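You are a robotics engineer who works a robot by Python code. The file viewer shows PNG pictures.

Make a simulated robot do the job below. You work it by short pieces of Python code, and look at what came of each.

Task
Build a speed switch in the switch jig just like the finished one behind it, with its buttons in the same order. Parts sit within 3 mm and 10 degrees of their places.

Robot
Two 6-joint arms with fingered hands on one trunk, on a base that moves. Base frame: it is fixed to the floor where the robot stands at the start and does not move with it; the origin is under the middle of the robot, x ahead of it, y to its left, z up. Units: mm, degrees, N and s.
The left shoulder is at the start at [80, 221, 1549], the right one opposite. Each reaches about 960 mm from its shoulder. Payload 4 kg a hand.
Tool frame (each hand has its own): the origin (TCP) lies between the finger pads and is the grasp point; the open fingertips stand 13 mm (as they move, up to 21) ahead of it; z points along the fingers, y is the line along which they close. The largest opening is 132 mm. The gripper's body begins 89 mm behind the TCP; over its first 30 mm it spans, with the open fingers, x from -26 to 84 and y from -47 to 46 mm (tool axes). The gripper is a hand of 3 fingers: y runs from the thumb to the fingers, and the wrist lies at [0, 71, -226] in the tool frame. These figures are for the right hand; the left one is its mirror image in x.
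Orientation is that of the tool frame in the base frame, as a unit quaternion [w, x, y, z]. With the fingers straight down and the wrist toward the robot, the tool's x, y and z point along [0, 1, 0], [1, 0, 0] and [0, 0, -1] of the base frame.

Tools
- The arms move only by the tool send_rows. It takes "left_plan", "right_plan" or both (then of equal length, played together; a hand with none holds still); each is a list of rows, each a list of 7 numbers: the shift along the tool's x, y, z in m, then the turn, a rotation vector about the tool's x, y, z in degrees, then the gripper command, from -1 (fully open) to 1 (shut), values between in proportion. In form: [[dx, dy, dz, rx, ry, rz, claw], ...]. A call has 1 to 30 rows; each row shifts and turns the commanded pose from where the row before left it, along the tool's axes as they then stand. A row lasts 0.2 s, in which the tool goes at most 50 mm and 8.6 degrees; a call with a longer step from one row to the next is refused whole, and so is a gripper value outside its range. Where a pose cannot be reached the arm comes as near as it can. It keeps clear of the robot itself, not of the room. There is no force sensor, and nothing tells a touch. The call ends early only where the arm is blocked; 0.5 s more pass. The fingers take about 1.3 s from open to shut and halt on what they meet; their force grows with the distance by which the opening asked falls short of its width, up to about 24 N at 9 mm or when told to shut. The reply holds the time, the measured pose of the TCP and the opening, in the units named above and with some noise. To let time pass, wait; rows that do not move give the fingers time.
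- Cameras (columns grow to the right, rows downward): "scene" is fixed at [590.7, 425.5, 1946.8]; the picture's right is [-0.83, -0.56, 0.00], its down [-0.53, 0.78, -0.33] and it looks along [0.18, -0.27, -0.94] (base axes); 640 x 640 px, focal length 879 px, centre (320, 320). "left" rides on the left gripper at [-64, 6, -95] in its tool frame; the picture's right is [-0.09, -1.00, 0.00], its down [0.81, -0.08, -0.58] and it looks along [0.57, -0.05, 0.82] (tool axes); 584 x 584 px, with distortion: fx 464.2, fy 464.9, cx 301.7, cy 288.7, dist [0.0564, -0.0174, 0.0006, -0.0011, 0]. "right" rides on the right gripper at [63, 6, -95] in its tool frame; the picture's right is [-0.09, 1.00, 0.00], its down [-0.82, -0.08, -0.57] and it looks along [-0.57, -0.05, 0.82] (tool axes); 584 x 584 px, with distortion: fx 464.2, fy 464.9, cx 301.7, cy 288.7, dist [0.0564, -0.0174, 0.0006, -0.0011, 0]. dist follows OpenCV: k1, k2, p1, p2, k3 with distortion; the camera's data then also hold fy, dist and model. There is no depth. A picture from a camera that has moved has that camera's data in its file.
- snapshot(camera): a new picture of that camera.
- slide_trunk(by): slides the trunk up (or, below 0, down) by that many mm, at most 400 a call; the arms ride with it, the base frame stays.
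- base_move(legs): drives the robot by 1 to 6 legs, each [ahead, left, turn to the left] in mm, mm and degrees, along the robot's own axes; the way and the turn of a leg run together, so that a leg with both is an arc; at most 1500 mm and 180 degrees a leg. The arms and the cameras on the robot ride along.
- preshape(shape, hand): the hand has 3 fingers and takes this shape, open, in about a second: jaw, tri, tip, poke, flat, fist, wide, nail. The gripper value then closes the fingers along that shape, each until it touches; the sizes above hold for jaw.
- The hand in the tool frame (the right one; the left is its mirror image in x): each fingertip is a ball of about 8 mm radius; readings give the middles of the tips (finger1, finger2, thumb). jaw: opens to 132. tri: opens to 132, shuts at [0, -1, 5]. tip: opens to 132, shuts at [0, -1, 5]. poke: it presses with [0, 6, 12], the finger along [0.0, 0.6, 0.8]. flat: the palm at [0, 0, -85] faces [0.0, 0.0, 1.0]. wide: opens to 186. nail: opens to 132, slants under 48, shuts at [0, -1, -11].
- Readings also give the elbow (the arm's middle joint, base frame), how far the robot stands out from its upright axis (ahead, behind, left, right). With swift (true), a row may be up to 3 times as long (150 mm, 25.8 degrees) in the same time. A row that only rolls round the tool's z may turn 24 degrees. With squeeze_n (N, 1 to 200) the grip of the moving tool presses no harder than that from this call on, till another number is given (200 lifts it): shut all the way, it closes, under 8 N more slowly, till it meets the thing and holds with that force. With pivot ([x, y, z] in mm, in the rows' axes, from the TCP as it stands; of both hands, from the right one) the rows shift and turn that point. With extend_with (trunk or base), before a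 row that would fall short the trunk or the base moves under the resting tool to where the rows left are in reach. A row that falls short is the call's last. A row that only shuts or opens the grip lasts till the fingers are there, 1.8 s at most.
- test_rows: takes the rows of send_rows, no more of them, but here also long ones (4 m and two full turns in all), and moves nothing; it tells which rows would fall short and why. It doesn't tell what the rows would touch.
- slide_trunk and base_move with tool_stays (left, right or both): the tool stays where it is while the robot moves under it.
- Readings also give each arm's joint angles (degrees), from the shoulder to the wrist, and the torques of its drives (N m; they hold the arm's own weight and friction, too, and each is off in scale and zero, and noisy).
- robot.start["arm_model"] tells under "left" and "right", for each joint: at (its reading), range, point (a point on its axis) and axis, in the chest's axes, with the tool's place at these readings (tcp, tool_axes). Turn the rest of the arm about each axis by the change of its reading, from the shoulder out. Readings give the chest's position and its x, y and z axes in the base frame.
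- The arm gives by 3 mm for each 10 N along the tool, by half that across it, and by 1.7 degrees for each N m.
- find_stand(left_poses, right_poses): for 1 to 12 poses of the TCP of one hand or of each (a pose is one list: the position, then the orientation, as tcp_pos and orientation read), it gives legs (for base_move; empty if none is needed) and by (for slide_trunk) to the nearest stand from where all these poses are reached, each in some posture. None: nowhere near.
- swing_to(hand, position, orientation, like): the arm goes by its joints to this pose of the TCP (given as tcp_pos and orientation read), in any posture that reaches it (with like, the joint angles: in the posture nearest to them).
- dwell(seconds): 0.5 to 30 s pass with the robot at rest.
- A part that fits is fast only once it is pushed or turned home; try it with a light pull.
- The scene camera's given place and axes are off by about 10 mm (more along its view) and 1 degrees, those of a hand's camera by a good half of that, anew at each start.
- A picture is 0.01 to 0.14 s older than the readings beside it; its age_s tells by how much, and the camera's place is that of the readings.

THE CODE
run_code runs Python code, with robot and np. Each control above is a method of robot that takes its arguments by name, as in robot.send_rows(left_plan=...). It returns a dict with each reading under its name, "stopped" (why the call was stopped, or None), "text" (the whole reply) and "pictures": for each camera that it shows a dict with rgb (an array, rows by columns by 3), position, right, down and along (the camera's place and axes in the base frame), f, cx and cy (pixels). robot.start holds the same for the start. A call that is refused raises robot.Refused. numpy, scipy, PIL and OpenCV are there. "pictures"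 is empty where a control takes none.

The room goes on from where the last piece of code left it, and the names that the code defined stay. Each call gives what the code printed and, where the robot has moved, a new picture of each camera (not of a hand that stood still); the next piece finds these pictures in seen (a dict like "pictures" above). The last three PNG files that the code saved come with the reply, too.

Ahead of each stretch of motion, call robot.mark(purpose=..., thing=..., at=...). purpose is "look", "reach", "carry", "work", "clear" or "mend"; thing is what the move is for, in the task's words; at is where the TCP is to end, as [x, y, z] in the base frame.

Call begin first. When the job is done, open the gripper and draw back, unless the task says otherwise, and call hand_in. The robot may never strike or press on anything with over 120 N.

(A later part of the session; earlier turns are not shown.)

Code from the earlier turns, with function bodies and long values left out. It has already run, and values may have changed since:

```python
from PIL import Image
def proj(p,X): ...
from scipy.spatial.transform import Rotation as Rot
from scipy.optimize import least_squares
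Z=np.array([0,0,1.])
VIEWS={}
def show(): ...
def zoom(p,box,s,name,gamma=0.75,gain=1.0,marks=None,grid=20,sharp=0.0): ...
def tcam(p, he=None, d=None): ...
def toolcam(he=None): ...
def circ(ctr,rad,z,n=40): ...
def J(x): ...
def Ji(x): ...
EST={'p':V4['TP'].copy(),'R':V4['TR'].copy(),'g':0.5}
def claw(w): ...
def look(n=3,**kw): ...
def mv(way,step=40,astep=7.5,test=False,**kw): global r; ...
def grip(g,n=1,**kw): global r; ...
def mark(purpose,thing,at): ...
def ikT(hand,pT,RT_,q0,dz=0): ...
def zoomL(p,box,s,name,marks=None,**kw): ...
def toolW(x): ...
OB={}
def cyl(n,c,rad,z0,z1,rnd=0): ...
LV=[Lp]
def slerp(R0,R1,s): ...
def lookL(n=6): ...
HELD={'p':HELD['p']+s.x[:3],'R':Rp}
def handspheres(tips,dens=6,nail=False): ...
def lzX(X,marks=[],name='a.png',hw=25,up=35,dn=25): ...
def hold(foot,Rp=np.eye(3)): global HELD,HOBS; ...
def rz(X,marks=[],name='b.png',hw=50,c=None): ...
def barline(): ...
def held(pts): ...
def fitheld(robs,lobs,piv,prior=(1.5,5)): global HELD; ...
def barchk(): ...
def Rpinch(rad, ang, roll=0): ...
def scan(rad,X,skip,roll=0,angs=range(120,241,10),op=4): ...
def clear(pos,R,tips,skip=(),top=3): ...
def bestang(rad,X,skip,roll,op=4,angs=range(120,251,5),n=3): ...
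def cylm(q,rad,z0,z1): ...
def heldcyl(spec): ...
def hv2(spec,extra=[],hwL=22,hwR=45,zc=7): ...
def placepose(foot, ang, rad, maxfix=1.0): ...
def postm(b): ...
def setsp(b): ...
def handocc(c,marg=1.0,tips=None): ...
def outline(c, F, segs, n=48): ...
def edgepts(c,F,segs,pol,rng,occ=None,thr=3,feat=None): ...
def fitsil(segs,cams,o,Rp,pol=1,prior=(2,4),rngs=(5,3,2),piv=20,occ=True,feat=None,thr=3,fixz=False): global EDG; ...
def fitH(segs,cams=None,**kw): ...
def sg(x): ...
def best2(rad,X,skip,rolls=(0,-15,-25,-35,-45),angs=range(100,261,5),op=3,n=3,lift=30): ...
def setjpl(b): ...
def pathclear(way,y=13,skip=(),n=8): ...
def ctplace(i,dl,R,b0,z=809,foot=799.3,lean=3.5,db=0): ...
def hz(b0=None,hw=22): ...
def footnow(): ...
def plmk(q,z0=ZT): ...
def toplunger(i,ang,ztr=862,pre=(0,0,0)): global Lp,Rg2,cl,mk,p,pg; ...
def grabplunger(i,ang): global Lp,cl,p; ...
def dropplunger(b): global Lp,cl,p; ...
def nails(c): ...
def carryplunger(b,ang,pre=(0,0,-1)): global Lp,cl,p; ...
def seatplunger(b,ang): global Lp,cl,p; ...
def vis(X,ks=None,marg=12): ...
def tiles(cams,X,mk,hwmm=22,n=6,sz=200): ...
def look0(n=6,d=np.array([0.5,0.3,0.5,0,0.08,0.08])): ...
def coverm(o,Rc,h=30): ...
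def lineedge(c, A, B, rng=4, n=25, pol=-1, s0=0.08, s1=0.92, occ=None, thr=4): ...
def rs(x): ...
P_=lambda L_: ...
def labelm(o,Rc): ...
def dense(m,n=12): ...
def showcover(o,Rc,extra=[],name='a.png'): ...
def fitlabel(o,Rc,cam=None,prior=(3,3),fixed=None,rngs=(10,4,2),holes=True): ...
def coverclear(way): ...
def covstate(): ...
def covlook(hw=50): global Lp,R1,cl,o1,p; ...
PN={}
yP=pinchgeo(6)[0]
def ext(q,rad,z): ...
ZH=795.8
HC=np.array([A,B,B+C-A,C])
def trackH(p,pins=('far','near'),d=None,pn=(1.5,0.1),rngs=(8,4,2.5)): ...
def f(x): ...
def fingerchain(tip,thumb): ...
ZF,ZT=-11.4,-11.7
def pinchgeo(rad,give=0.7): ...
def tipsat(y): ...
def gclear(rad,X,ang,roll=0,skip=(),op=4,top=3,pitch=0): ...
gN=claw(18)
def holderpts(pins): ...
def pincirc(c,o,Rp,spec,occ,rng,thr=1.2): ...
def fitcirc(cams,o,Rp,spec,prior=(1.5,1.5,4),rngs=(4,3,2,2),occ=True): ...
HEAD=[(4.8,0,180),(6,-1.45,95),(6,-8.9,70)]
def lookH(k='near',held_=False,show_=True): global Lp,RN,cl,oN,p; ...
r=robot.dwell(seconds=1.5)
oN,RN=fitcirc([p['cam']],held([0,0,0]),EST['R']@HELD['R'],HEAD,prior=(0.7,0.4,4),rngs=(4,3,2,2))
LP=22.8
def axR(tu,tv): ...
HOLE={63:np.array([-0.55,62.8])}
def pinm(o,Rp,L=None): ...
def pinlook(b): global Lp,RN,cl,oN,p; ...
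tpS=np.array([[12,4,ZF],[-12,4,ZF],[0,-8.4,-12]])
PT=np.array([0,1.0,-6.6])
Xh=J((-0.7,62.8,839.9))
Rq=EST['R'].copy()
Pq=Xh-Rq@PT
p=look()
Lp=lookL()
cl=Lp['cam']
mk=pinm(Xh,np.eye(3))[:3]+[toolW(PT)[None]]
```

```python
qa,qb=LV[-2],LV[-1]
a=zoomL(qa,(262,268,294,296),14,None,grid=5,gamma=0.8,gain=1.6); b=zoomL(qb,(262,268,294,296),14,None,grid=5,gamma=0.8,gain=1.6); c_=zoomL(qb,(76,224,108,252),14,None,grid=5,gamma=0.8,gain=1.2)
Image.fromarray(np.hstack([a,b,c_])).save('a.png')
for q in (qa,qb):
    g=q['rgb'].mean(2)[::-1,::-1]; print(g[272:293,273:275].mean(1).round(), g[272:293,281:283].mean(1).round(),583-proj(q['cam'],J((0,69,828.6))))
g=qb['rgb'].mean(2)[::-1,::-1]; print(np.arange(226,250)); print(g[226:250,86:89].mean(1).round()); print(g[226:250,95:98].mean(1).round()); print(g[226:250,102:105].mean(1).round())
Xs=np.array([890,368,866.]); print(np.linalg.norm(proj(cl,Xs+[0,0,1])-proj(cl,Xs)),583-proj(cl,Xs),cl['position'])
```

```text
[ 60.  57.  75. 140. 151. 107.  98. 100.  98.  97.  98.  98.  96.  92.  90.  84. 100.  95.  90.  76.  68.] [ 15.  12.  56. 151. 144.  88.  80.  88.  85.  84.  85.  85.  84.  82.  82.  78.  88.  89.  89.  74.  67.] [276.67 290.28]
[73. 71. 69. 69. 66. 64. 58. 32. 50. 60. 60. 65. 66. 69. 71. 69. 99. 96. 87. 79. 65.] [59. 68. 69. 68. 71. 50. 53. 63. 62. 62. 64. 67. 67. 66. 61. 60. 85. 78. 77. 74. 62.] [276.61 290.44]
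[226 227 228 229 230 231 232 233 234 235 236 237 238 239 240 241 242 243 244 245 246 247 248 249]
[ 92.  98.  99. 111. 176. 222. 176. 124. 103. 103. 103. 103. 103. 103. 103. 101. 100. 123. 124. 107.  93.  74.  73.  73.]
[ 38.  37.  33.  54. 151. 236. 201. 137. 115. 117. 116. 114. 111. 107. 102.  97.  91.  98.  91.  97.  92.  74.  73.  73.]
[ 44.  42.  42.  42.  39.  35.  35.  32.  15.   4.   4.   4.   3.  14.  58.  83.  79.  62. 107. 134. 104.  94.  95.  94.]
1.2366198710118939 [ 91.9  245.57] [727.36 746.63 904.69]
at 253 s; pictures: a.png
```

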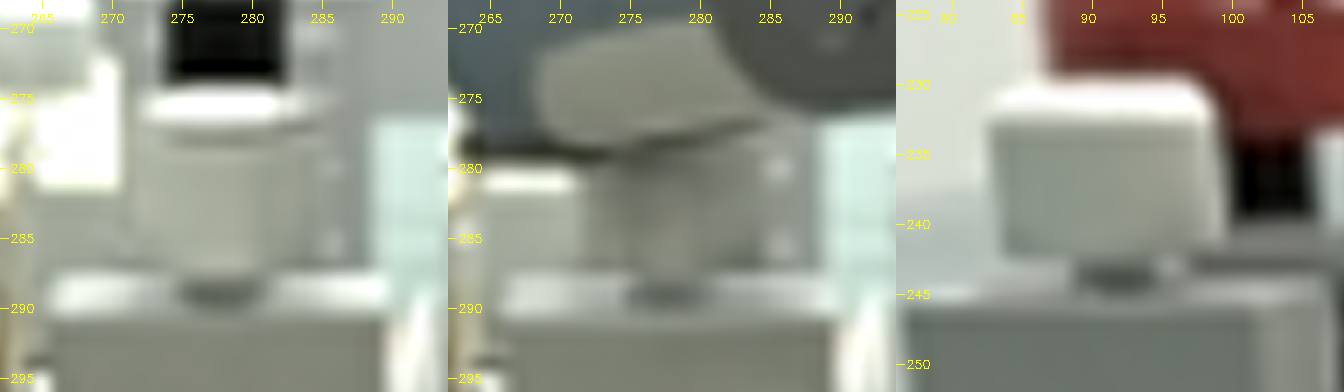

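```python
cyl('jpin63',J((-0.7,62.8,0))[:2],6,830,840)
for roll in (-3,-10,-15):
    for ang in (135,140,145,150):
        for zt in (849.5,):
            c_,pos,R=gclear(6,J((-0.3,-63,zt-1)),ang,roll,('cover','pillarR'),op=3,pitch=2); q,e=ikT('right',pos+[0,0,12],R,r['right_joint angles'])
            print(roll,ang,zt,c_[:2],round(e,1),q.round(0)[4:])
for ang in (140,148,155):
  for roll,pitch in ((-10,2),(-10,3),(-10,4)):
    c_,pos,R=gclear(6,np.r_[PN['far'][:2],805.2],ang,roll,('pinfar',),op=5,pitch=pitch)
    S_,Rr=handspheres(tipsat(yP+5),nail=True); N_=(S_[Rr<1]@R.T+pos).reshape(3,6,3)
    print(ang,roll,pitch,c_[:2],'nail low',N_[:,:,2].min(1)-.6,'thumb nail u',N_[2,0::2,0],'balls z',(tipsat(yP)@R.T+pos)[:,2],ikT('right',pos,R,r['right_joint angles'])[0][4:].round())
```

```text
-3 135 849.5 [(2.0, 'jpls-42'), (5.0, 'jpls-14')] 2.1 [ -44. -115.  -91.]
-3 140 849.5 [(0.6, 'jpls-42'), (4.2, 'jpls-14')] 0.0 [ -44. -112.  -94.]
-3 145 849.5 [(-0.7, 'jpls-42'), (4.1, 'jpls-14')] 0.0 [ -43. -109.  -98.]
-3 150 849.5 [(-1.8, 'jpls-42'), (4.9, 'jpls-14')] 0.0 [ -42. -106. -102.]
-10 135 849.5 [(2.8, 'jpls-42'), (8.4, 'jpls-14')] 0.0 [ -41. -111.  -87.]
-10 140 849.5 [(2.4, 'jpls-42'), (7.9, 'jpls-14')] 0.0 [ -40. -108.  -90.]
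-10 145 849.5 [(0.9, 'jpls-42'), (8.1, 'jpls-14')] 0.0 [ -39. -105.  -94.]
-10 150 849.5 [(-0.8, 'jpls-42'), (8.8, 'jpls-14')] 0.0 [ -38. -102.  -98.]
-15 135 849.5 [(2.9, 'jpls-42'), (11.0, 'jpls-14')] 0.0 [ -39. -107.  -84.]
-15 140 849.5 [(3.4, 'jpls-42'), (10.7, 'jpls-14')] 0.0 [ -38. -104.  -88.]
-15 145 849.5 [(1.8, 'jpls-42'), (10.9, 'jpls-14')] 0.0 [ -36. -101.  -92.]
-15 150 849.5 [(0.7, 'jpls-42'), (11.5, 'jpls-14')] 0.0 [-35. -98. -96.]
140 -10 2 [(-0.5, 'holder'), (13.6, 'table')] nail low [795.61 799.59 795.32] thumb nail u [781.09 777.01 772.93] balls z [804.74 808.71 805.66] [ -34.  -87. -103.]
140 -10 3 [(-0.4, 'holder'), (13.6, 'table')] nail low [795.35 799.51 795.56] thumb nail u [781.19 777.12 773.05] balls z [804.5  808.66 805.9 ] [ -35.  -86. -102.]
140 -10 4 [(-0.5, 'holder'), (13.4, 'table')] nail low [795.09 799.44 795.8 ] thumb nail u [781.29 777.23 773.17] balls z [804.27 808.62 806.13] [ -36.  -86. -101.]
148 -10 2 [(-0.5, 'holder'), (13.6, 'table')] nail low [795.61 799.59 795.32] thumb nail u [782.04 778.24 774.44] balls z [804.74 808.71 805.66] [ -31.  -82. -110.]
148 -10 3 [(-0.4, 'holder'), (13.6, 'table')] nail low [795.35 799.51 795.56] thumb nail u [782.15 778.36 774.58] balls z [804.5  808.66 805.9 ] [ -32.  -81. -110.]
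148 -10 4 [(-0.5, 'holder'), (13.4, 'table')] nail low [795.09 799.44 795.8 ] thumb nail u [782.26 778.48 774.71] balls z [804.27 808.62 806.13] [ -32.  -81. -109.]
155 -10 2 [(-0.5, 'holder'), (13.6, 'table')] nail low [795.61 799.59 795.32] thumb nail u [782.59 779.1  775.61] balls z [804.74 808.71 805.66] [ -27.  -78. -117.]
155 -10 3 [(-0.4, 'holder'), (13.6, 'table')] nail low [795.35 799.51 795.56] thumb nail u [782.71 779.23 775.75] balls z [804.5  808.66 805.9 ] [ -28.  -77. -117.]
155 -10 4 [(-0.5, 'holder'), (13.4, 'table')] nail low [795.09 799.44 795.8 ] thumb nail u [782.82 779.36 775.89] balls z [804.27 808.62 806.13] [ -29.  -76. -116.]
at 253 s; pictures: none, as the robot has not moved
```

```python
PN['far']=np.array([764.65,101.6,806.0])
c_,posG,RG=gclear(6,np.r_[PN['far'][:2],805.1],148,-4,('pinfar',),op=5,pitch=2)
P0,R0=EST['p'].copy(),EST['R'].copy()
way=[(P0+[0,0,16],R0,claw(8),16),(P0+[3,-12,34],slerp(R0,RG,.1),gN,30),(np.array([760,215,862.]),slerp(R0,RG,0.6),gN,40),(posG+[0,8,38],RG,gN,40),(posG+[0,0,16],RG,gN,24),(posG+[0,0,4],RG,gN,6)]
print(pathclear(way,y=16.8)); mv(way,test=True)
mark('clear','pin',way[1][0])
mv(way[:2],squeeze_n=6)
mark('reach','pin',posG)
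mv(way[2:])
lookH('far')
lzX(J((0,63,835)),pinm(J((-0.7,62.8,839.9)),np.eye(3))[:3],name='a.png',hw=25,up=25,dn=25)
```

```text
[(3.9, 'cover'), (13.9, 'jpls42'), (22.1, 'jpls-42'), (27.9, 'pinfar'), (9.0, 'pinfar'), (3.8, 'holder')]
12 every row is in reach
right fingertips at the last pose, as now bent (base frame): [[755.0, -117.0, 804.0], [778.0, -111.0, 806.0], [768.0, -118.0, 809.0]]
t 256.3 stop None uvz [743.65 354.9  863.  ] yaw 133.6 zdir [ -1.87   3.49 -57.16] w 16.4 [[11.6, 15.5, -10.3], [-11.8, 17.0, -10.8], [-0.6, -17.4, -12.5]] q [-18.7, 6.9, 0.0, 108.4, -35.3, -100.1, -115.5] tq [2.62, 11.94, 1.4, 5.19, -0.82, 0.36, 0.14] chest [293.8, 176.1, 1349.4]
t 258.7 stop None uvz [770.18 105.03 794.6 ] yaw 104.9 zdir [  3.26   2.82 -57.14] w 18.0 [[12.0, 17.0, -9.3], [-11.8, 17.0, -10.8], [-0.4, -18.6, -12.6]] q [14.3, -7.9, 0.0, 112.5, -35.4, -86.4, -111.3] tq [3.55, 5.98, 1.67, 4.85, -0.46, 0.33, 0.17] chest [293.5, 175.6, 1349.5]
V137 (readings) vs aim [-1.61 -0.2  -2.85] [0.11 0.08 0.08]
trackH n 40 mad 0.24 d [ 2.89  2.35 -0.59 -0.    0.06 -0.01] TCP [771.08 107.32 794.1 ] sd [0.33 0.22 0.54] vs EST [ 2.48  1.94 -1.07]
trackH n 40 mad 0.22 d [ 3.03  2.45 -0.83 -0.01  0.07 -0.07] TCP [771.25 107.34 793.85] sd [0.31 0.22 0.52] vs EST [ 0.16  0.01 -0.26]
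L track 527 mad 0.27 [ 1.22 -0.62  0.86  0.19  0.25 -0.11]
pinch centre [765.69 103.34 804.92]
circ n [55] mad 0.38 x [ 0.07  1.14  0.    1.95 -1.79] sd [0.12 0.07 0.18 0.7  0.72]
pin [764.72 102.74 806.  ] [-1.79 -1.95]
at 259 s; pictures: scene, right, b.png, a.png
```

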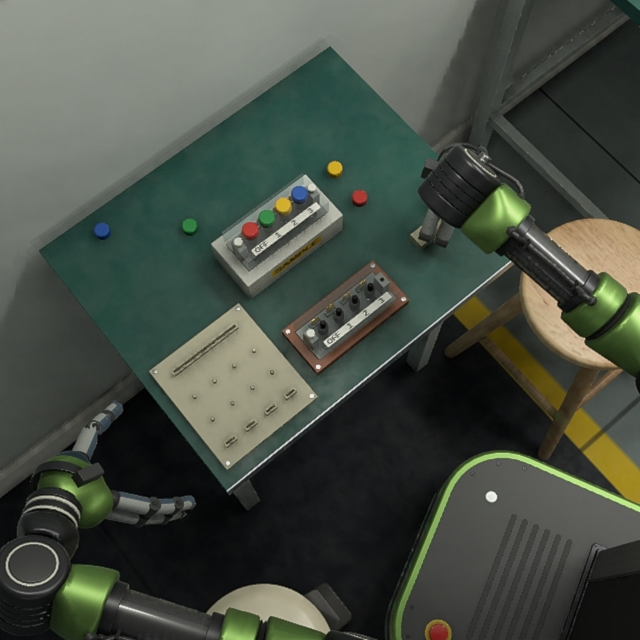

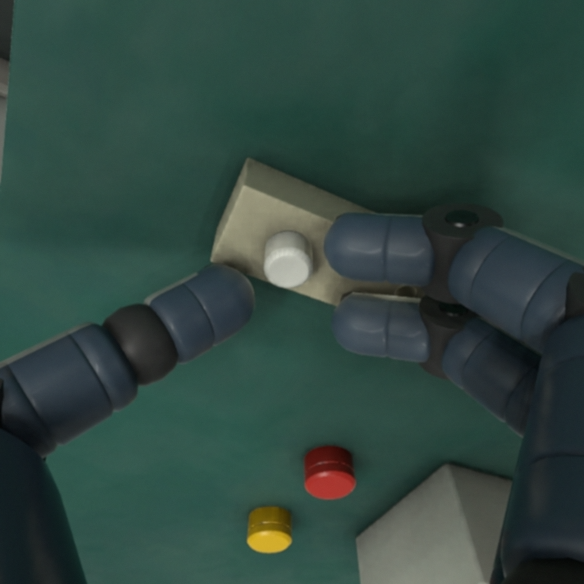

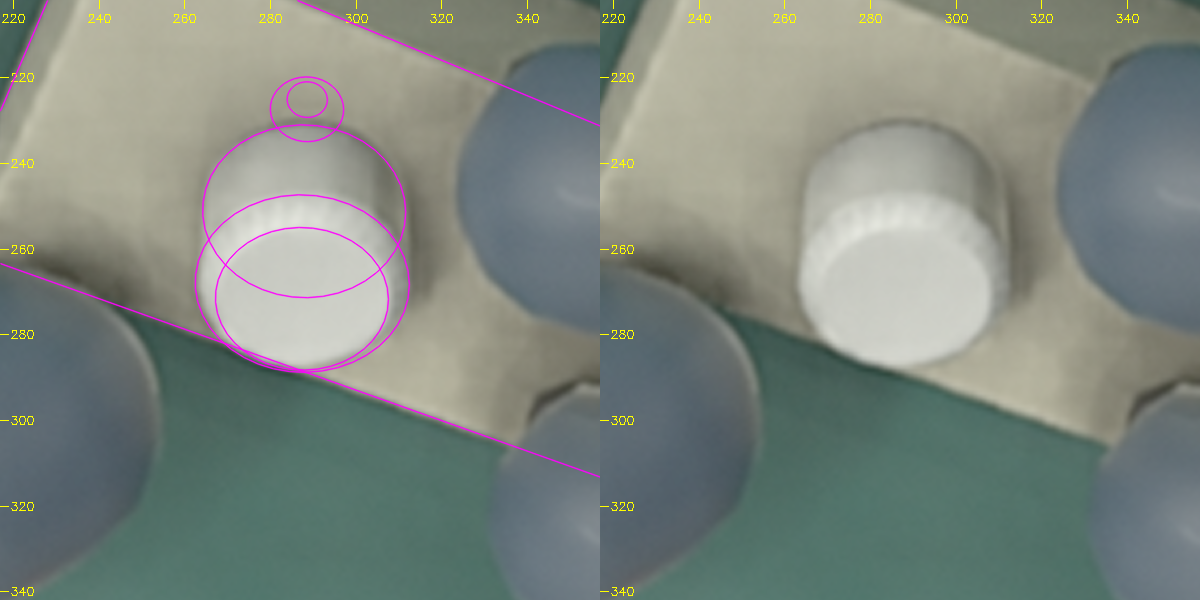

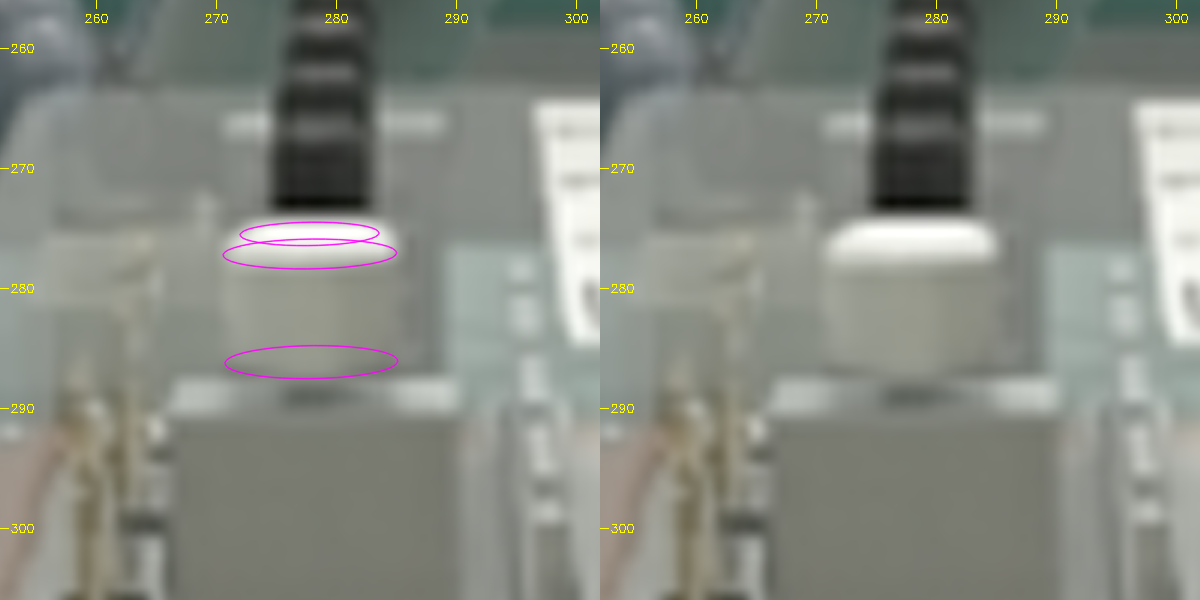

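```python
p=trackH(p,('far',),d=np.array([2,0.5,1,0,.1,.05]),rngs=(8,5,3,2.5))
y,m,n=pinchgeo(6); print('pinch centre',EST['p']+EST['R']@m)
for k in ('V123','V137'):
    c=VIEWS[k]['cam']; X0=PN['near'] if k=='V123' else PN['far']
    o,Rp=fitcirc([c],X0,np.eye(3),HEAD,prior=(3,3,0.5),rngs=(6,4,2,2),occ=False); print(k,'pin in tool',(o-VIEWS[k]['TP'])@VIEWS[k]['TR'],o)
mk=pinm(PN['far'],np.eye(3))[:3]+[HC[[0,1,2,3,0]],HC[[0,1,2,3,0]]-[0,0,14.1],circ((764.3,137.4),3.2,ZH)]
zoom(p,(190,140,450,340),4.5,'a.png',gamma=0.7,marks=[proj(p['cam'],dense(m)) for m in mk],grid=20)
```

```text
trackH n 61 mad 0.54 d [ 3.84  2.62 -2.3   0.05  0.07 -0.27] TCP [772.16 107.38 792.4 ] sd [0.29 0.39 0.33] vs EST [ 0.91  0.05 -1.44]
pinch centre [766.59 103.39 803.48]
circ n [56] mad 0.28 x [-0.81 -0.41  1.49  0.77 -0.35] sd [0.3  0.15 0.47 0.71 0.49]
V123 pin in tool [  6.63  -0.08 -13.77] [764.21 136.58 807.49]
circ n [56] mad 0.41 x [ 1.14  1.35 -1.7   0.34 -1.03] sd [0.32 0.16 0.5  0.5  0.69]
V137 pin in tool [  6.85  -0.36 -12.44] [765.79 102.95 804.3 ]
at 259 s; pictures: a.png
```

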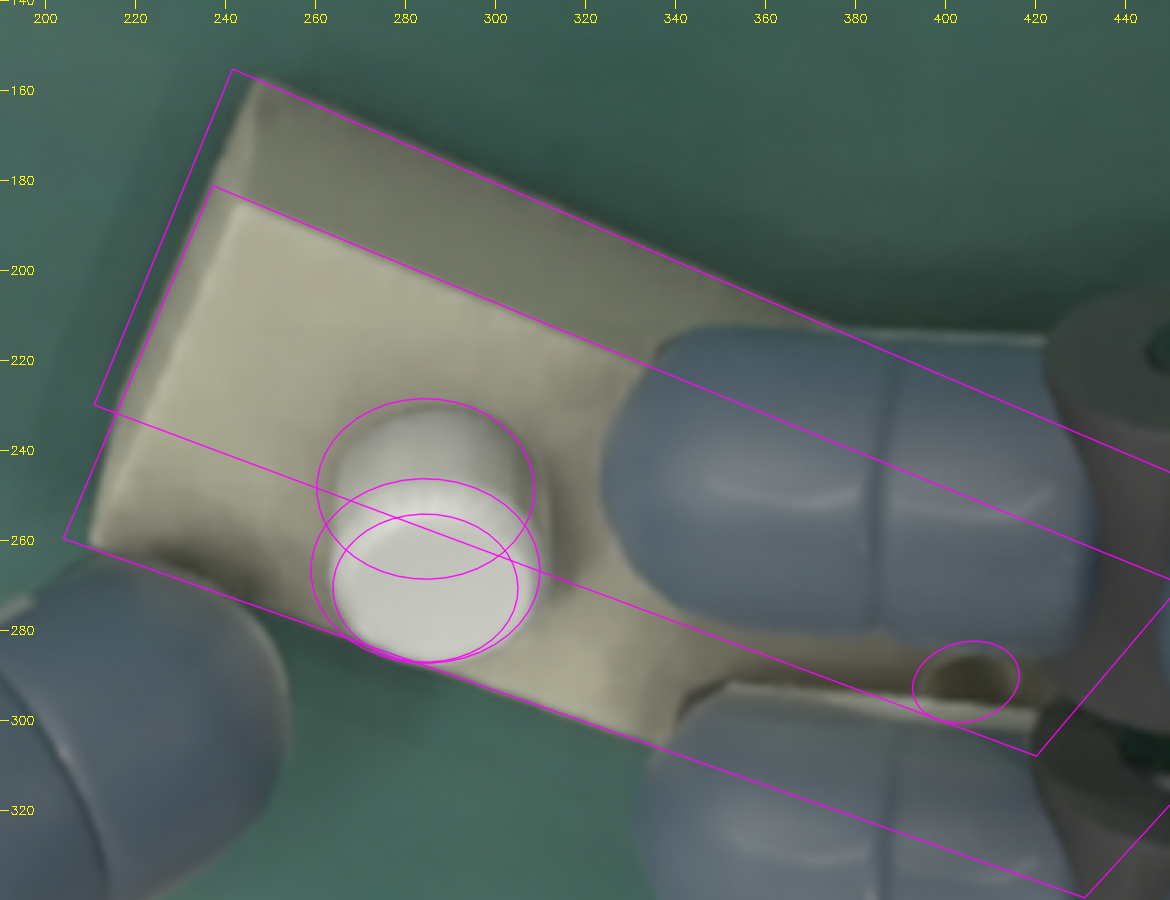

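```python
cor=[(HC[1],(243.3,184.8)),(HC[0],(209.8,260.7)),(HC[1]-[0,0,14.1],(247.3,157.3)),(np.array([764.4,137.6,ZH]),(405.3,291.0)),(PN['far'],(287.3,271.3))]
def f(x):
    c=tcam(p,None,x); return np.r_[np.concatenate([proj(c,X)-q for X,q in cor])/0.6,(x[3:]-[0,.12,.05])/0.1]
s=least_squares(f,np.array([2,0.5,1,0,.1,.05])); print(s.x,s.fun*.6)
p=trackH(p,('far',),d=s.x,rngs=(2.5,2))
print('pinch centre',EST['p']+EST['R']@m)
```

```text
[ 2.59  0.68  0.3   0.03  0.09 -0.01] [-0.28 -0.96 -0.08 -0.96 -0.5   1.13 -0.34  1.09  1.13 -0.13  0.21 -0.18 -0.37]
trackH n 69 mad 0.30 d [2.54 0.67 0.44 0.01 0.14 0.12] TCP [770.52 105.81 795.05] sd [0.26 0.26 0.35] vs EST [-1.64 -1.57  2.65]
pinch centre [764.99 101.79 806.13]
at 259 s; pictures: none, as the robot has not moved
```

```python
mv([(EST['p']+[-0.2,-0.2,-1.5],EST['R'],gN,2)])
dlast=p['d'].copy()
def lookF(held_=False):
    global p,Lp,cl,oN,RN
    p=look0(); 
    X0=held([0,0,0]) if held_ else PN['far']
    p=trackH(p,() if held_ else ('far',),d=dlast.copy(),rngs=(4,3,2)); y,m,n=pinchgeo(6); print('pinch centre',EST['p']+EST['R']@m)
    oN,RN=fitcirc([p['cam']],held([0,0,0]) if held_ else PN['far'],EST['R']@HELD['R'] if held_ else np.eye(3),HEAD,prior=(1.0,0.4,4),rngs=(6,4,2,2))
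    print('pin',oN,np.degrees(RN[:2,2]),'tool',(oN-EST['p'])@EST['R'])
    rz(oN,pinm(oN,RN)+[HC[[0,1,2,3,0]]],hw=85)
lookF()
```

```text
t 259.0 stop None uvz [770.09 105.   794.5 ] yaw 104.9 zdir [  3.26   2.82 -57.14] w 18.0 [[12.0, 17.0, -9.3], [-11.8, 17.0, -10.8], [-0.4, -18.6, -12.6]] q [14.3, -8.0, 0.0, 112.5, -35.4, -86.4, -111.3] tq [2.94, 4.82, 2.1, 4.52, -0.6, 0.28, 0.27] chest [293.6, 175.7, 1349.4]
V138 (readings) vs aim [-1.8  -0.26  1.53] [-0.01 -0.07 -0.03]
trackH n 69 mad 0.28 d [ 3.    0.67  0.31 -0.01  0.18  0.22] TCP [770.77 105.87 794.77] sd [0.25 0.24 0.33] vs EST [ 2.25  0.52 -0.31]
pinch centre [765.25 101.85 805.86]
circ n [56] mad 0.30 x [-0.03 -0.    0.22  0.74 -3.14] sd [0.2  0.11 0.32 0.68 0.65]
pin [764.62 101.6  806.22] [-3.13 -0.73] tool [  6.64  -0.28 -11.95]
at 259 s; pictures: scene, b.png
```

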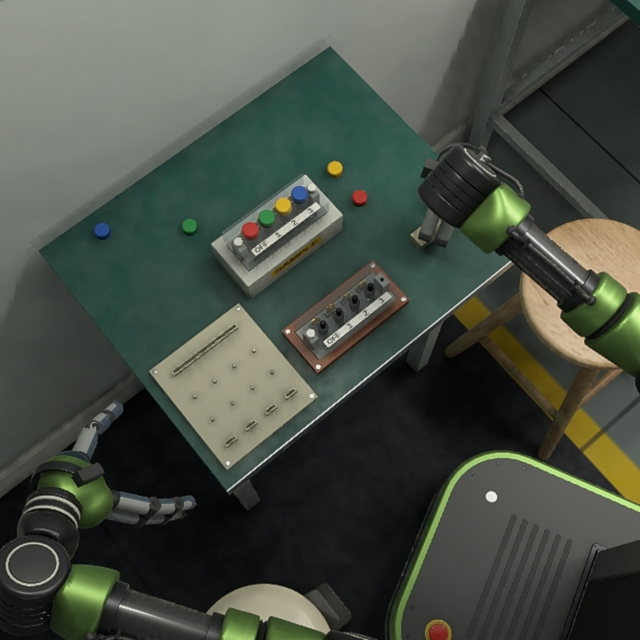

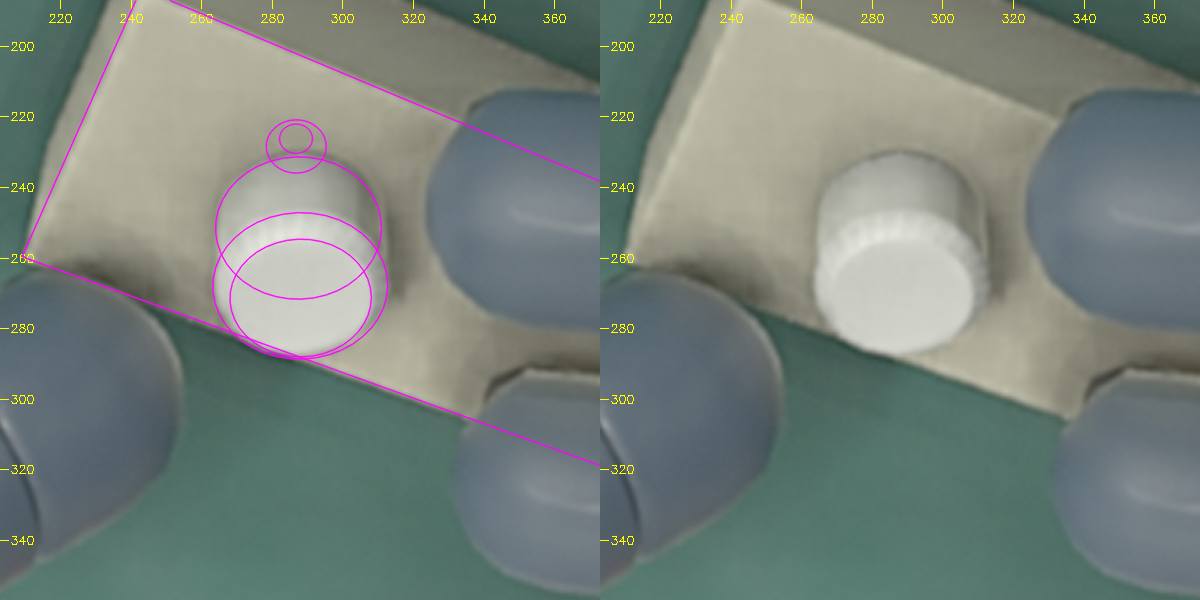

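```python
dlast=p['d'].copy()
grip(1,squeeze_n=6)
lookF()
```

```text
t 260.2 stop None uvz [770.99 106.52 794.1 ] yaw 104.9 zdir [  3.26   2.82 -57.14] w 3.7 [[11.5, 10.4, -10.5], [-11.5, 7.3, -11.8], [-0.2, -10.3, -12.9]] q [14.4, -7.9, 0.0, 112.4, -35.4, -86.3, -111.3] tq [4.17, 5.77, 1.62, 5.22, -0.53, 0.25, 0.22] chest [293.8, 174.6, 1349.1]
V139 (readings) vs aim [-0.83 -0.47  0.59] [-0.07 -0.03 -0.19]
trackH n 34 mad 0.23 d [ 4.78  2.13 -3.8  -0.01  0.19  0.16] TCP [773.97 107.31 790.93] sd [0.49 0.22 0.59] vs EST [ 4.04  1.9  -4.44]
pinch centre [768.46 103.31 802.03]
circ n [27] mad 0.52 x [ -1.34  -0.93   2.74  10.71 -12.48] sd [0.4  0.22 0.66 1.16 1.24]
pin [763.31 100.67 808.74] [-12.3  -10.56] tool [ 11.3    0.12 -18.64]
at 260 s; pictures: scene, right, b.png
```

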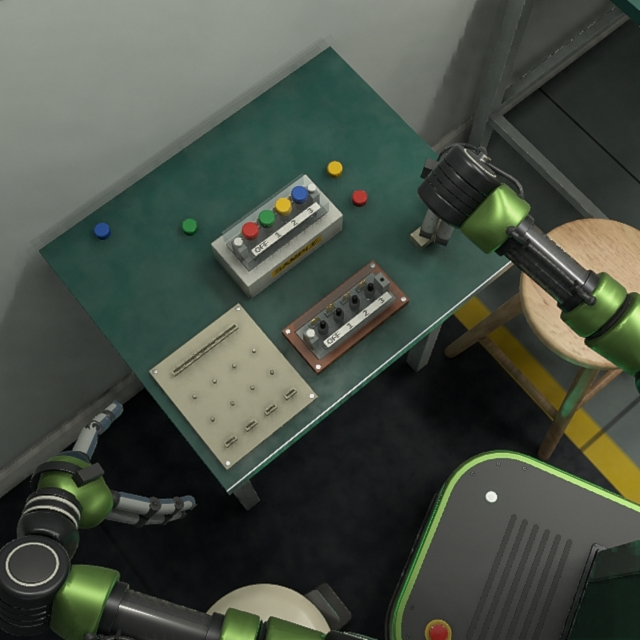

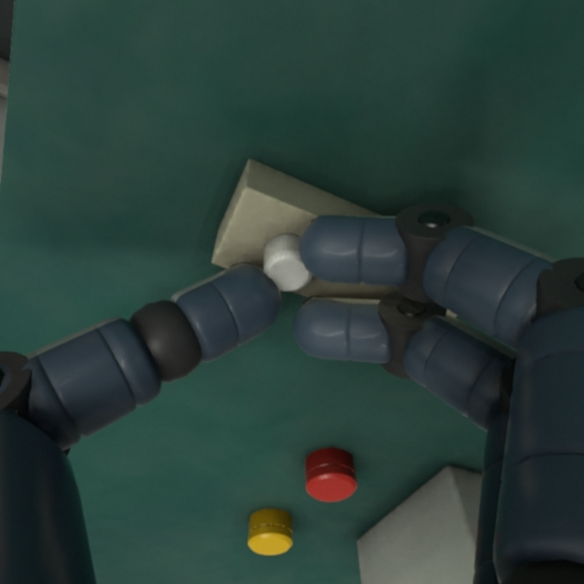

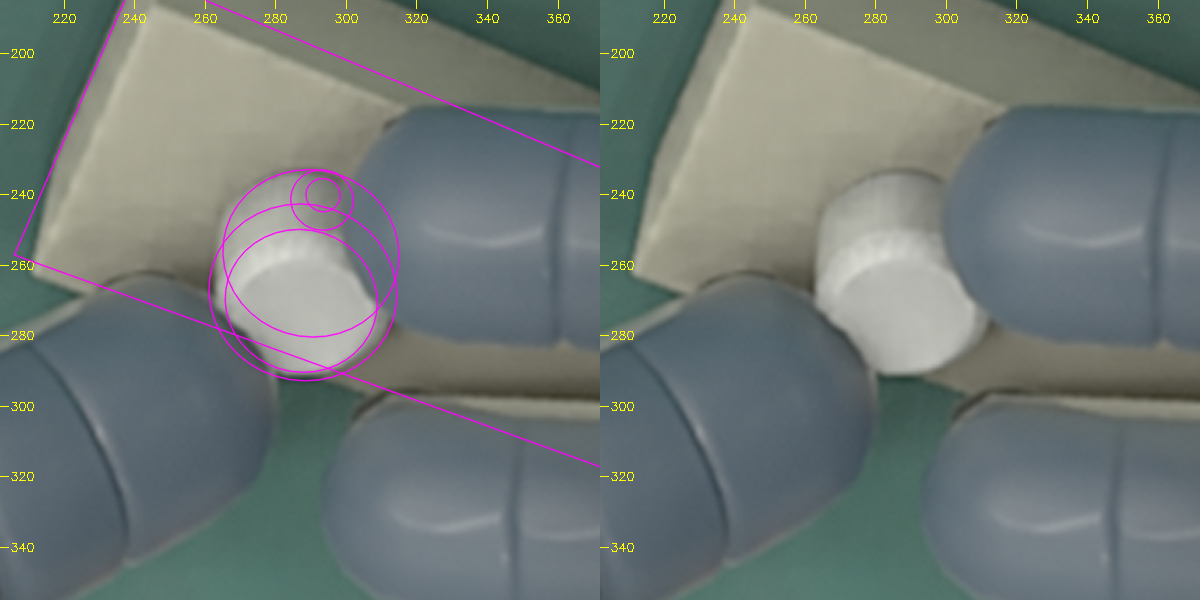

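```python
def cornerfit(cor,d0=np.array([2.7,0.6,0.4,0,.15,.1])):
    def f(x):
        c=tcam(p,None,x); return np.r_[np.concatenate([proj(c,X)-q for X,q in cor])/0.6,(x-d0)[:3]/1.0,(x-d0)[3:]/0.1]
    s=least_squares(f,d0+.01); c=tcam(p,None,s.x); p['cam']=c; p['d']=s.x
    tcm=toolcam(); Rw=np.stack([c['right'],c['down'],c['along']],1)@np.stack([tcm['right'],tcm['down'],tcm['along']],1).T
    p['TR']=Rw; p['TP']=c['position']-Rw@tcm['position']; EST['p'],EST['R']=p['TP'].copy(),Rw.copy(); print('d',s.x,'TCP',EST['p'],np.abs(s.fun).max())
cornerfit([(HC[1],(244.6,186.2)),(HC[0],(211.3,262.3)),(HC[1]-[0,0,14.1],(248.6,158.7))])
oN,RN=fitcirc([p['cam']],PN['far'],np.eye(3),HEAD,prior=(1.0,0.3,3),rngs=(6,4,2,2)); hold(oN,RN); print(oN,np.degrees(RN[:2,2]),HELD['p'])
mark('carry','pin',J((0,-63,838)))
mv([(EST['p']+[0,0,5],EST['R'],1,2.5),(EST['p']+[0,0,23],EST['R'],1,6)],squeeze_n=6)
p=look0(d=p['d'].copy())
oN,RN=fitcirc([p['cam']],held([0,0,0]),EST['R']@HELD['R'],HEAD,prior=(1.0,0.4,5),rngs=(7,4,2,2)); print(oN,np.degrees(RN[:2,2]),(oN-EST['p'])@EST['R'])
rz(oN,pinm(oN,RN)+[HC[[0,1,2,3,0]]],hw=70)
```

```text
d [ 1.87  0.25 -1.16  0.    0.16  0.08] TCP [771.17 105.36 793.61] 1.7789858627434305
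circ n [29] mad 0.22 x [ 0.67 -0.38 -0.04  0.31 -3.09] sd [0.18 0.1  0.26 0.83 1.11]
[765.32 101.22 805.96] [-3.08 -0.31] [  6.26  -0.34 -12.82]
t 261.8 stop None uvz [769.72 104.47 813.2 ] yaw 104.9 zdir [  3.26   2.82 -57.14] w 3.2 [[11.5, 10.4, -10.5], [-11.8, 5.1, -12.0], [0.2, -9.5, -13.0]] q [14.6, -7.5, 0.0, 115.4, -35.2, -89.0, -113.5] tq [3.89, 7.32, 1.43, 5.16, -0.73, 0.42, 0.12] chest [294.1, 174.5, 1349.1]
V140 (readings) vs aim [-0.77 -0.64 -4.02] [ 0.18 -0.07  0.05]
circ n [28] mad 0.27 x [-0.84  0.84 -0.07 -5.31 -3.28] sd [0.23 0.12 0.32 0.81 1.01]
[763.71 101.37 824.84] [-6.43  4.79] [  6.55   0.81 -12.75]
at 262 s; pictures: scene, right, b.png
```

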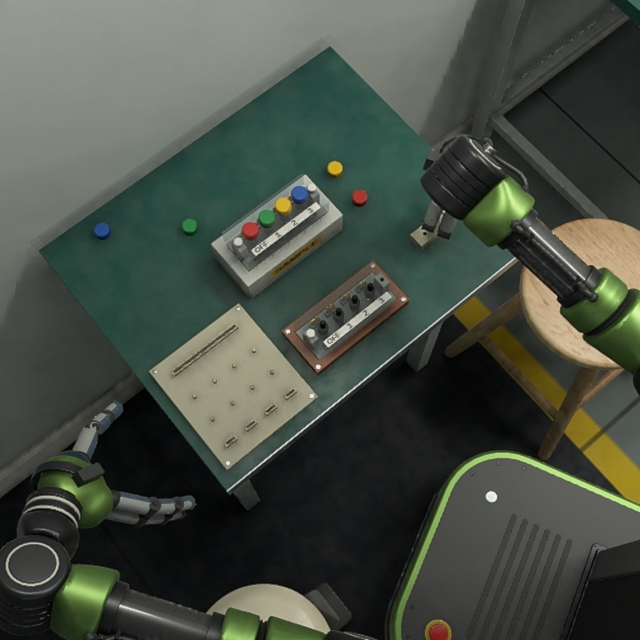

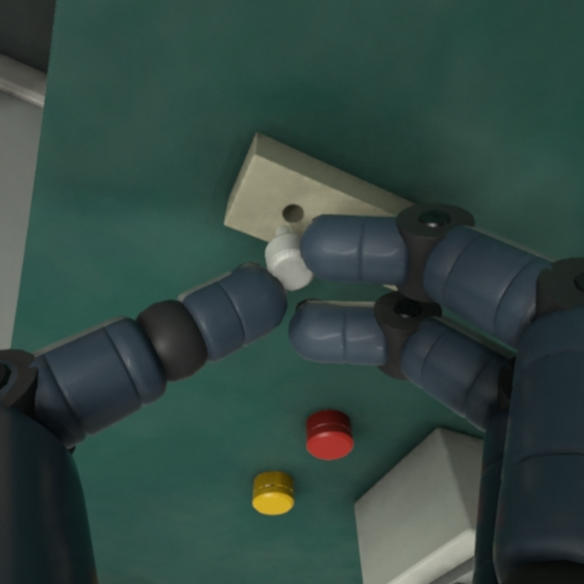

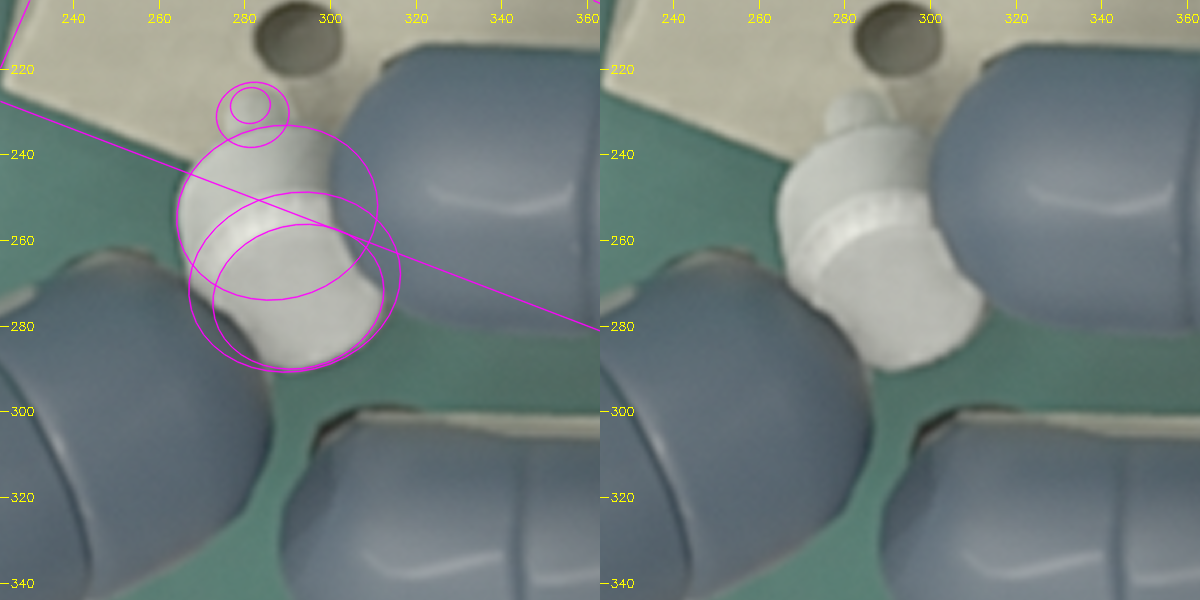

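```python
hold(oN,RN); pA=p
r=robot.dwell(seconds=1.2); show()
p=look0(d=np.array([2.5,0.5,0.3,0,.15,.1])); 
a=zoom(pA,(250,210,330,310),7,None,gamma=0.8,sharp=1,grid=10); b=zoom(p,(250,210,330,310),7,None,gamma=0.8,sharp=1,grid=10)
Image.fromarray(np.hstack([a,b])).save('a.png')
oN,RN=fitcirc([p['cam']],held([0,0,0]),EST['R']@HELD['R'],HEAD,prior=(1.0,0.3,5),rngs=(5,4,2,2)); print(oN,np.degrees(RN[:2,2]),(oN-EST['p'])@EST['R'])
```

```text
t 263.0 stop None uvz [769.16 103.89 814.3 ] yaw 104.9 zdir [  3.26   2.82 -57.14] w 3.2 [[11.5, 10.4, -10.5], [-11.8, 5.1, -12.0], [0.2, -9.5, -13.0]] q [14.7, -7.5, 0.0, 115.5, -35.2, -89.0, -113.6] tq [2.76, 6.69, 1.72, 5.6, -0.68, 0.44, 0.14] chest [294.1, 174.5, 1349.1]
V141 (readings) vs aim [ 1.73 -0.55  1.59] [ 0.01 -0.02  0.01]
circ n [28] mad 0.24 x [ 0.06 -0.3   0.03  0.31 -0.57] sd [0.2  0.12 0.26 0.93 1.21]
[765.49 100.52 826.46] [-7.01  4.47] [  6.65   0.52 -12.8 ]
at 263 s; pictures: scene, a.png
```

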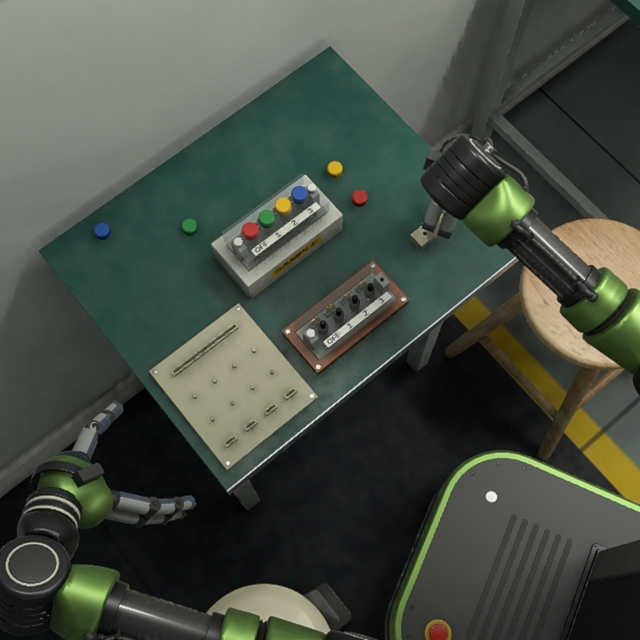

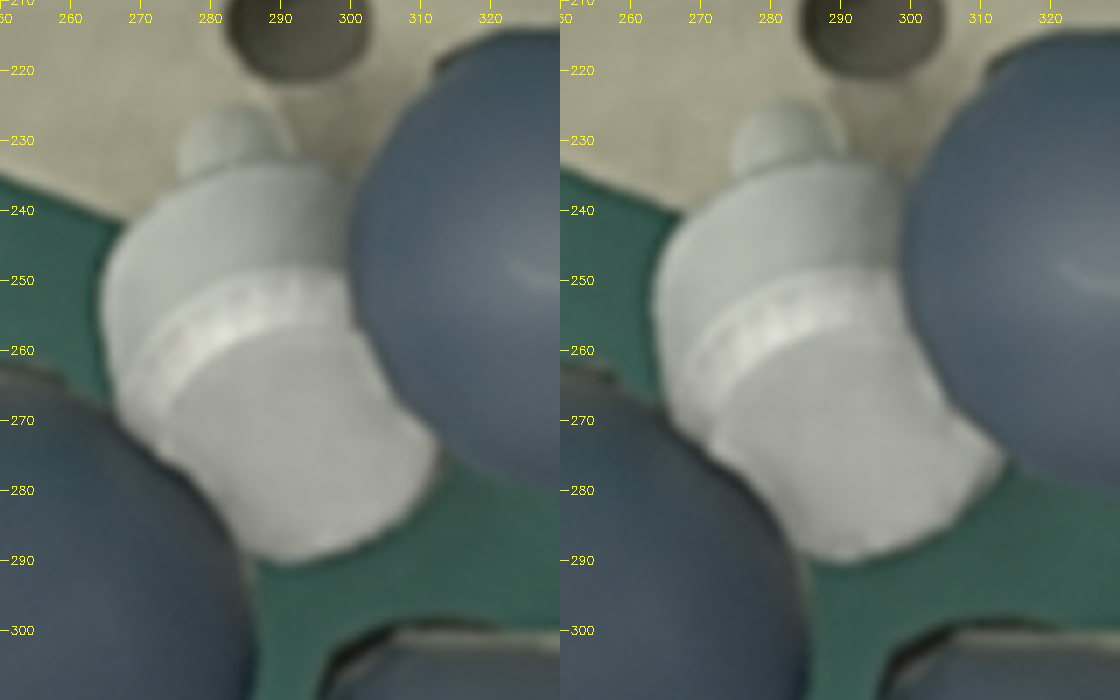

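```python
hold(oN,RN); del OB['pinfar']
def pinpose(tip,ang,roll=0,pitch=0):
    _,R=placepose([0,0,0],ang,6); N=np.array([np.cos(np.radians(ang)),np.sin(np.radians(ang)),0])
    R=Rot.from_rotvec(N*np.radians(roll)).as_matrix()@Rot.from_rotvec(np.cross(Z,N)*np.radians(pitch)).as_matrix()@R
    return np.asarray(tip)-R@(HELD['p']+HELD['R']@[0,0,-LP]),R
tpn=np.array([[11.7,10.4,-11],[-11.8,5.1,-12],[0,-9.5,-13]]); tpo=tipsat(14.5)
for ang in (138,143,148,153):
    for roll,pitch in ((0,0),(-5,0),(-5,2),(-7,2)):
        P_,R_=pinpose(J((-0.3,-63,826)),ang,roll,pitch); q,e=ikT('right',P_+[0,0,12],R_,r['right_joint angles'])
        print(ang,roll,pitch,clear(P_,R_,tpn,top=1),clear(P_,R_,tpo,top=2),round(e,1),q[4:].round(),np.degrees((R_@HELD['R'])[:2,2]).round(1))
```

```text
138 0 0 [(3.3, 'jpls-42')] [(2.2, 'jpls-42'), (5.4, 'cover')] 0.0 [ -35. -115.  -95.] [-0.  0.]
138 -5 0 [(3.8, 'jpls-42')] [(2.5, 'jpls-42'), (5.8, 'cover')] 0.0 [ -32. -111.  -93.] [-3.4 -3.7]
138 -5 2 [(3.2, 'jpls-42')] [(1.9, 'jpls-42'), (6.2, 'cover')] 0.0 [ -34. -111.  -92.] [-4.8 -2.4]
138 -7 2 [(3.5, 'jpls-42')] [(1.9, 'jpls-42'), (6.2, 'cover')] 0.0 [ -33. -109.  -91.] [-6.2 -3.8]
143 0 0 [(2.0, 'jpls-42')] [(0.8, 'jpls-42'), (5.4, 'cover')] 0.0 [ -35. -112.  -99.] [-0.  0.]
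143 -5 0 [(2.8, 'jpls-42')] [(0.9, 'jpls-42'), (5.6, 'cover')] 0.0 [ -32. -109.  -97.] [-3. -4.]
143 -5 2 [(2.3, 'jpls-42')] [(0.3, 'jpls-42'), (6.0, 'cover')] 0.0 [ -34. -108.  -96.] [-4.6 -2.8]
143 -7 2 [(2.7, 'jpls-42')] [(0.3, 'jpls-42'), (6.0, 'cover')] 0.0 [ -32. -107.  -95.] [-5.8 -4.4]
148 0 0 [(0.9, 'jpls-42')] [(-0.5, 'jpls-42'), (5.4, 'cover')] 0.0 [ -34. -110. -103.] [-0.  0.]
148 -5 0 [(2.0, 'jpls-42')] [(-0.7, 'jpls-42'), (5.4, 'cover')] 0.0 [ -31. -106. -102.] [-2.7 -4.2]
148 -5 2 [(1.5, 'jpls-42')] [(-1.3, 'jpls-42'), (5.9, 'cover')] 0.0 [ -33. -106. -100.] [-4.4 -3.2]
148 -7 2 [(2.0, 'jpls-42')] [(-1.0, 'jpls-42'), (5.9, 'cover')] 0.0 [ -31. -104. -100.] [-5.4 -4.8]
153 0 0 [(-0.1, 'jpls-42')] [(-2.2, 'jpls-42'), (5.4, 'cover')] 0.0 [ -33. -107. -107.] [-0.  0.]
153 -5 0 [(1.3, 'jpls-42')] [(-1.5, 'jpls-42'), (5.4, 'cover')] 0.0 [ -30. -104. -106.] [-2.3 -4.4]
153 -5 2 [(0.8, 'jpls-42')] [(-1.8, 'jpls-42'), (5.7, 'cover')] 0.0 [ -31. -103. -105.] [-4.1 -3.5]
153 -7 2 [(1.4, 'jpls-42')] [(-1.2, 'jpls-42'), (5.6, 'cover')] 0.0 [ -30. -102. -104.] [-5.  -5.3]
at 263 s; pictures: none, as the robot has not moved
```

```python
HOLE[-63]=np.array([-0.2,-63.2])
Ph,Rh=pinpose(J((*HOLE[-63],836)),139,-3,0)
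P0,R0=EST['p'].copy(),EST['R'].copy()
way=[(P0+[-3,15,24],slerp(R0,Rh,0.2),1,30),(Ph+[3,-30,14],Rh,1,36),(Ph+[0,-4,6],Rh,1,20),(Ph,Rh,1,8)]
print(pathclear(way,y=11)); p0_,R0_=P0,R0
for w in way:
    tips_=[p0_+(w[0]-p0_)*s+slerp(R0_,w[1],s)@(HELD['p']+HELD['R']@[0,0,-LP]) for s in np.linspace(0,1,10)]
    print(min((round(float(f(np.array(tips_)).min()),1),n) for n,f in OB.items())); p0_,R0_=w[0],w[1]
mv(way,test=True)
mv(way,squeeze_n=6)
pinlook(-63)
```

```text
[(20.1, 'holder'), (32.9, 'jpls-42'), (16.3, 'jpls-42'), (9.8, 'jpls-42')]
(8.1, 'holder')
(30.0, 'cover')
(11.0, 'cover')
(5.0, 'cover')
7 every row is in reach
right fingertips at the last pose, as now bent (base frame): [[769.0, 34.0, 858.0], [793.0, 31.0, 860.0], [783.0, 14.0, 858.0]]
t 264.8 stop None uvz [742.91 244.09 845.  ] yaw 95.9 zdir [ -0.53   9.85 -56.44] w 3.2 [[11.5, 10.4, -10.5], [-11.8, 5.1, -12.0], [0.2, -9.5, -13.0]] q [-3.8, 0.2, 0.0, 114.2, -33.5, -112.1, -94.4] tq [3.72, 8.37, 2.1, 4.98, -0.51, 0.52, 0.29] chest [294.1, 174.8, 1347.8]
track n 186 mad 0.37 d [-0.04 -1.31  1.17  0.   -0.02 -0.08] TCP [742.94 244.89 845.51] sd [0.26 0.28 0.3 ]
V142 vs aim [-2.83  0.52 -0.94] [-0.31 -0.1  -0.17]
L track 525 mad 0.24 [ 1.28 -0.73  1.14  0.24  0.23 -0.12]
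pin top [ -3.86 -63.46 857.84] tilt [-2.1  -1.93] tip [ -3.02 -62.7  835.07]
at 265 s; pictures: scene, right, b.png, a.png
```

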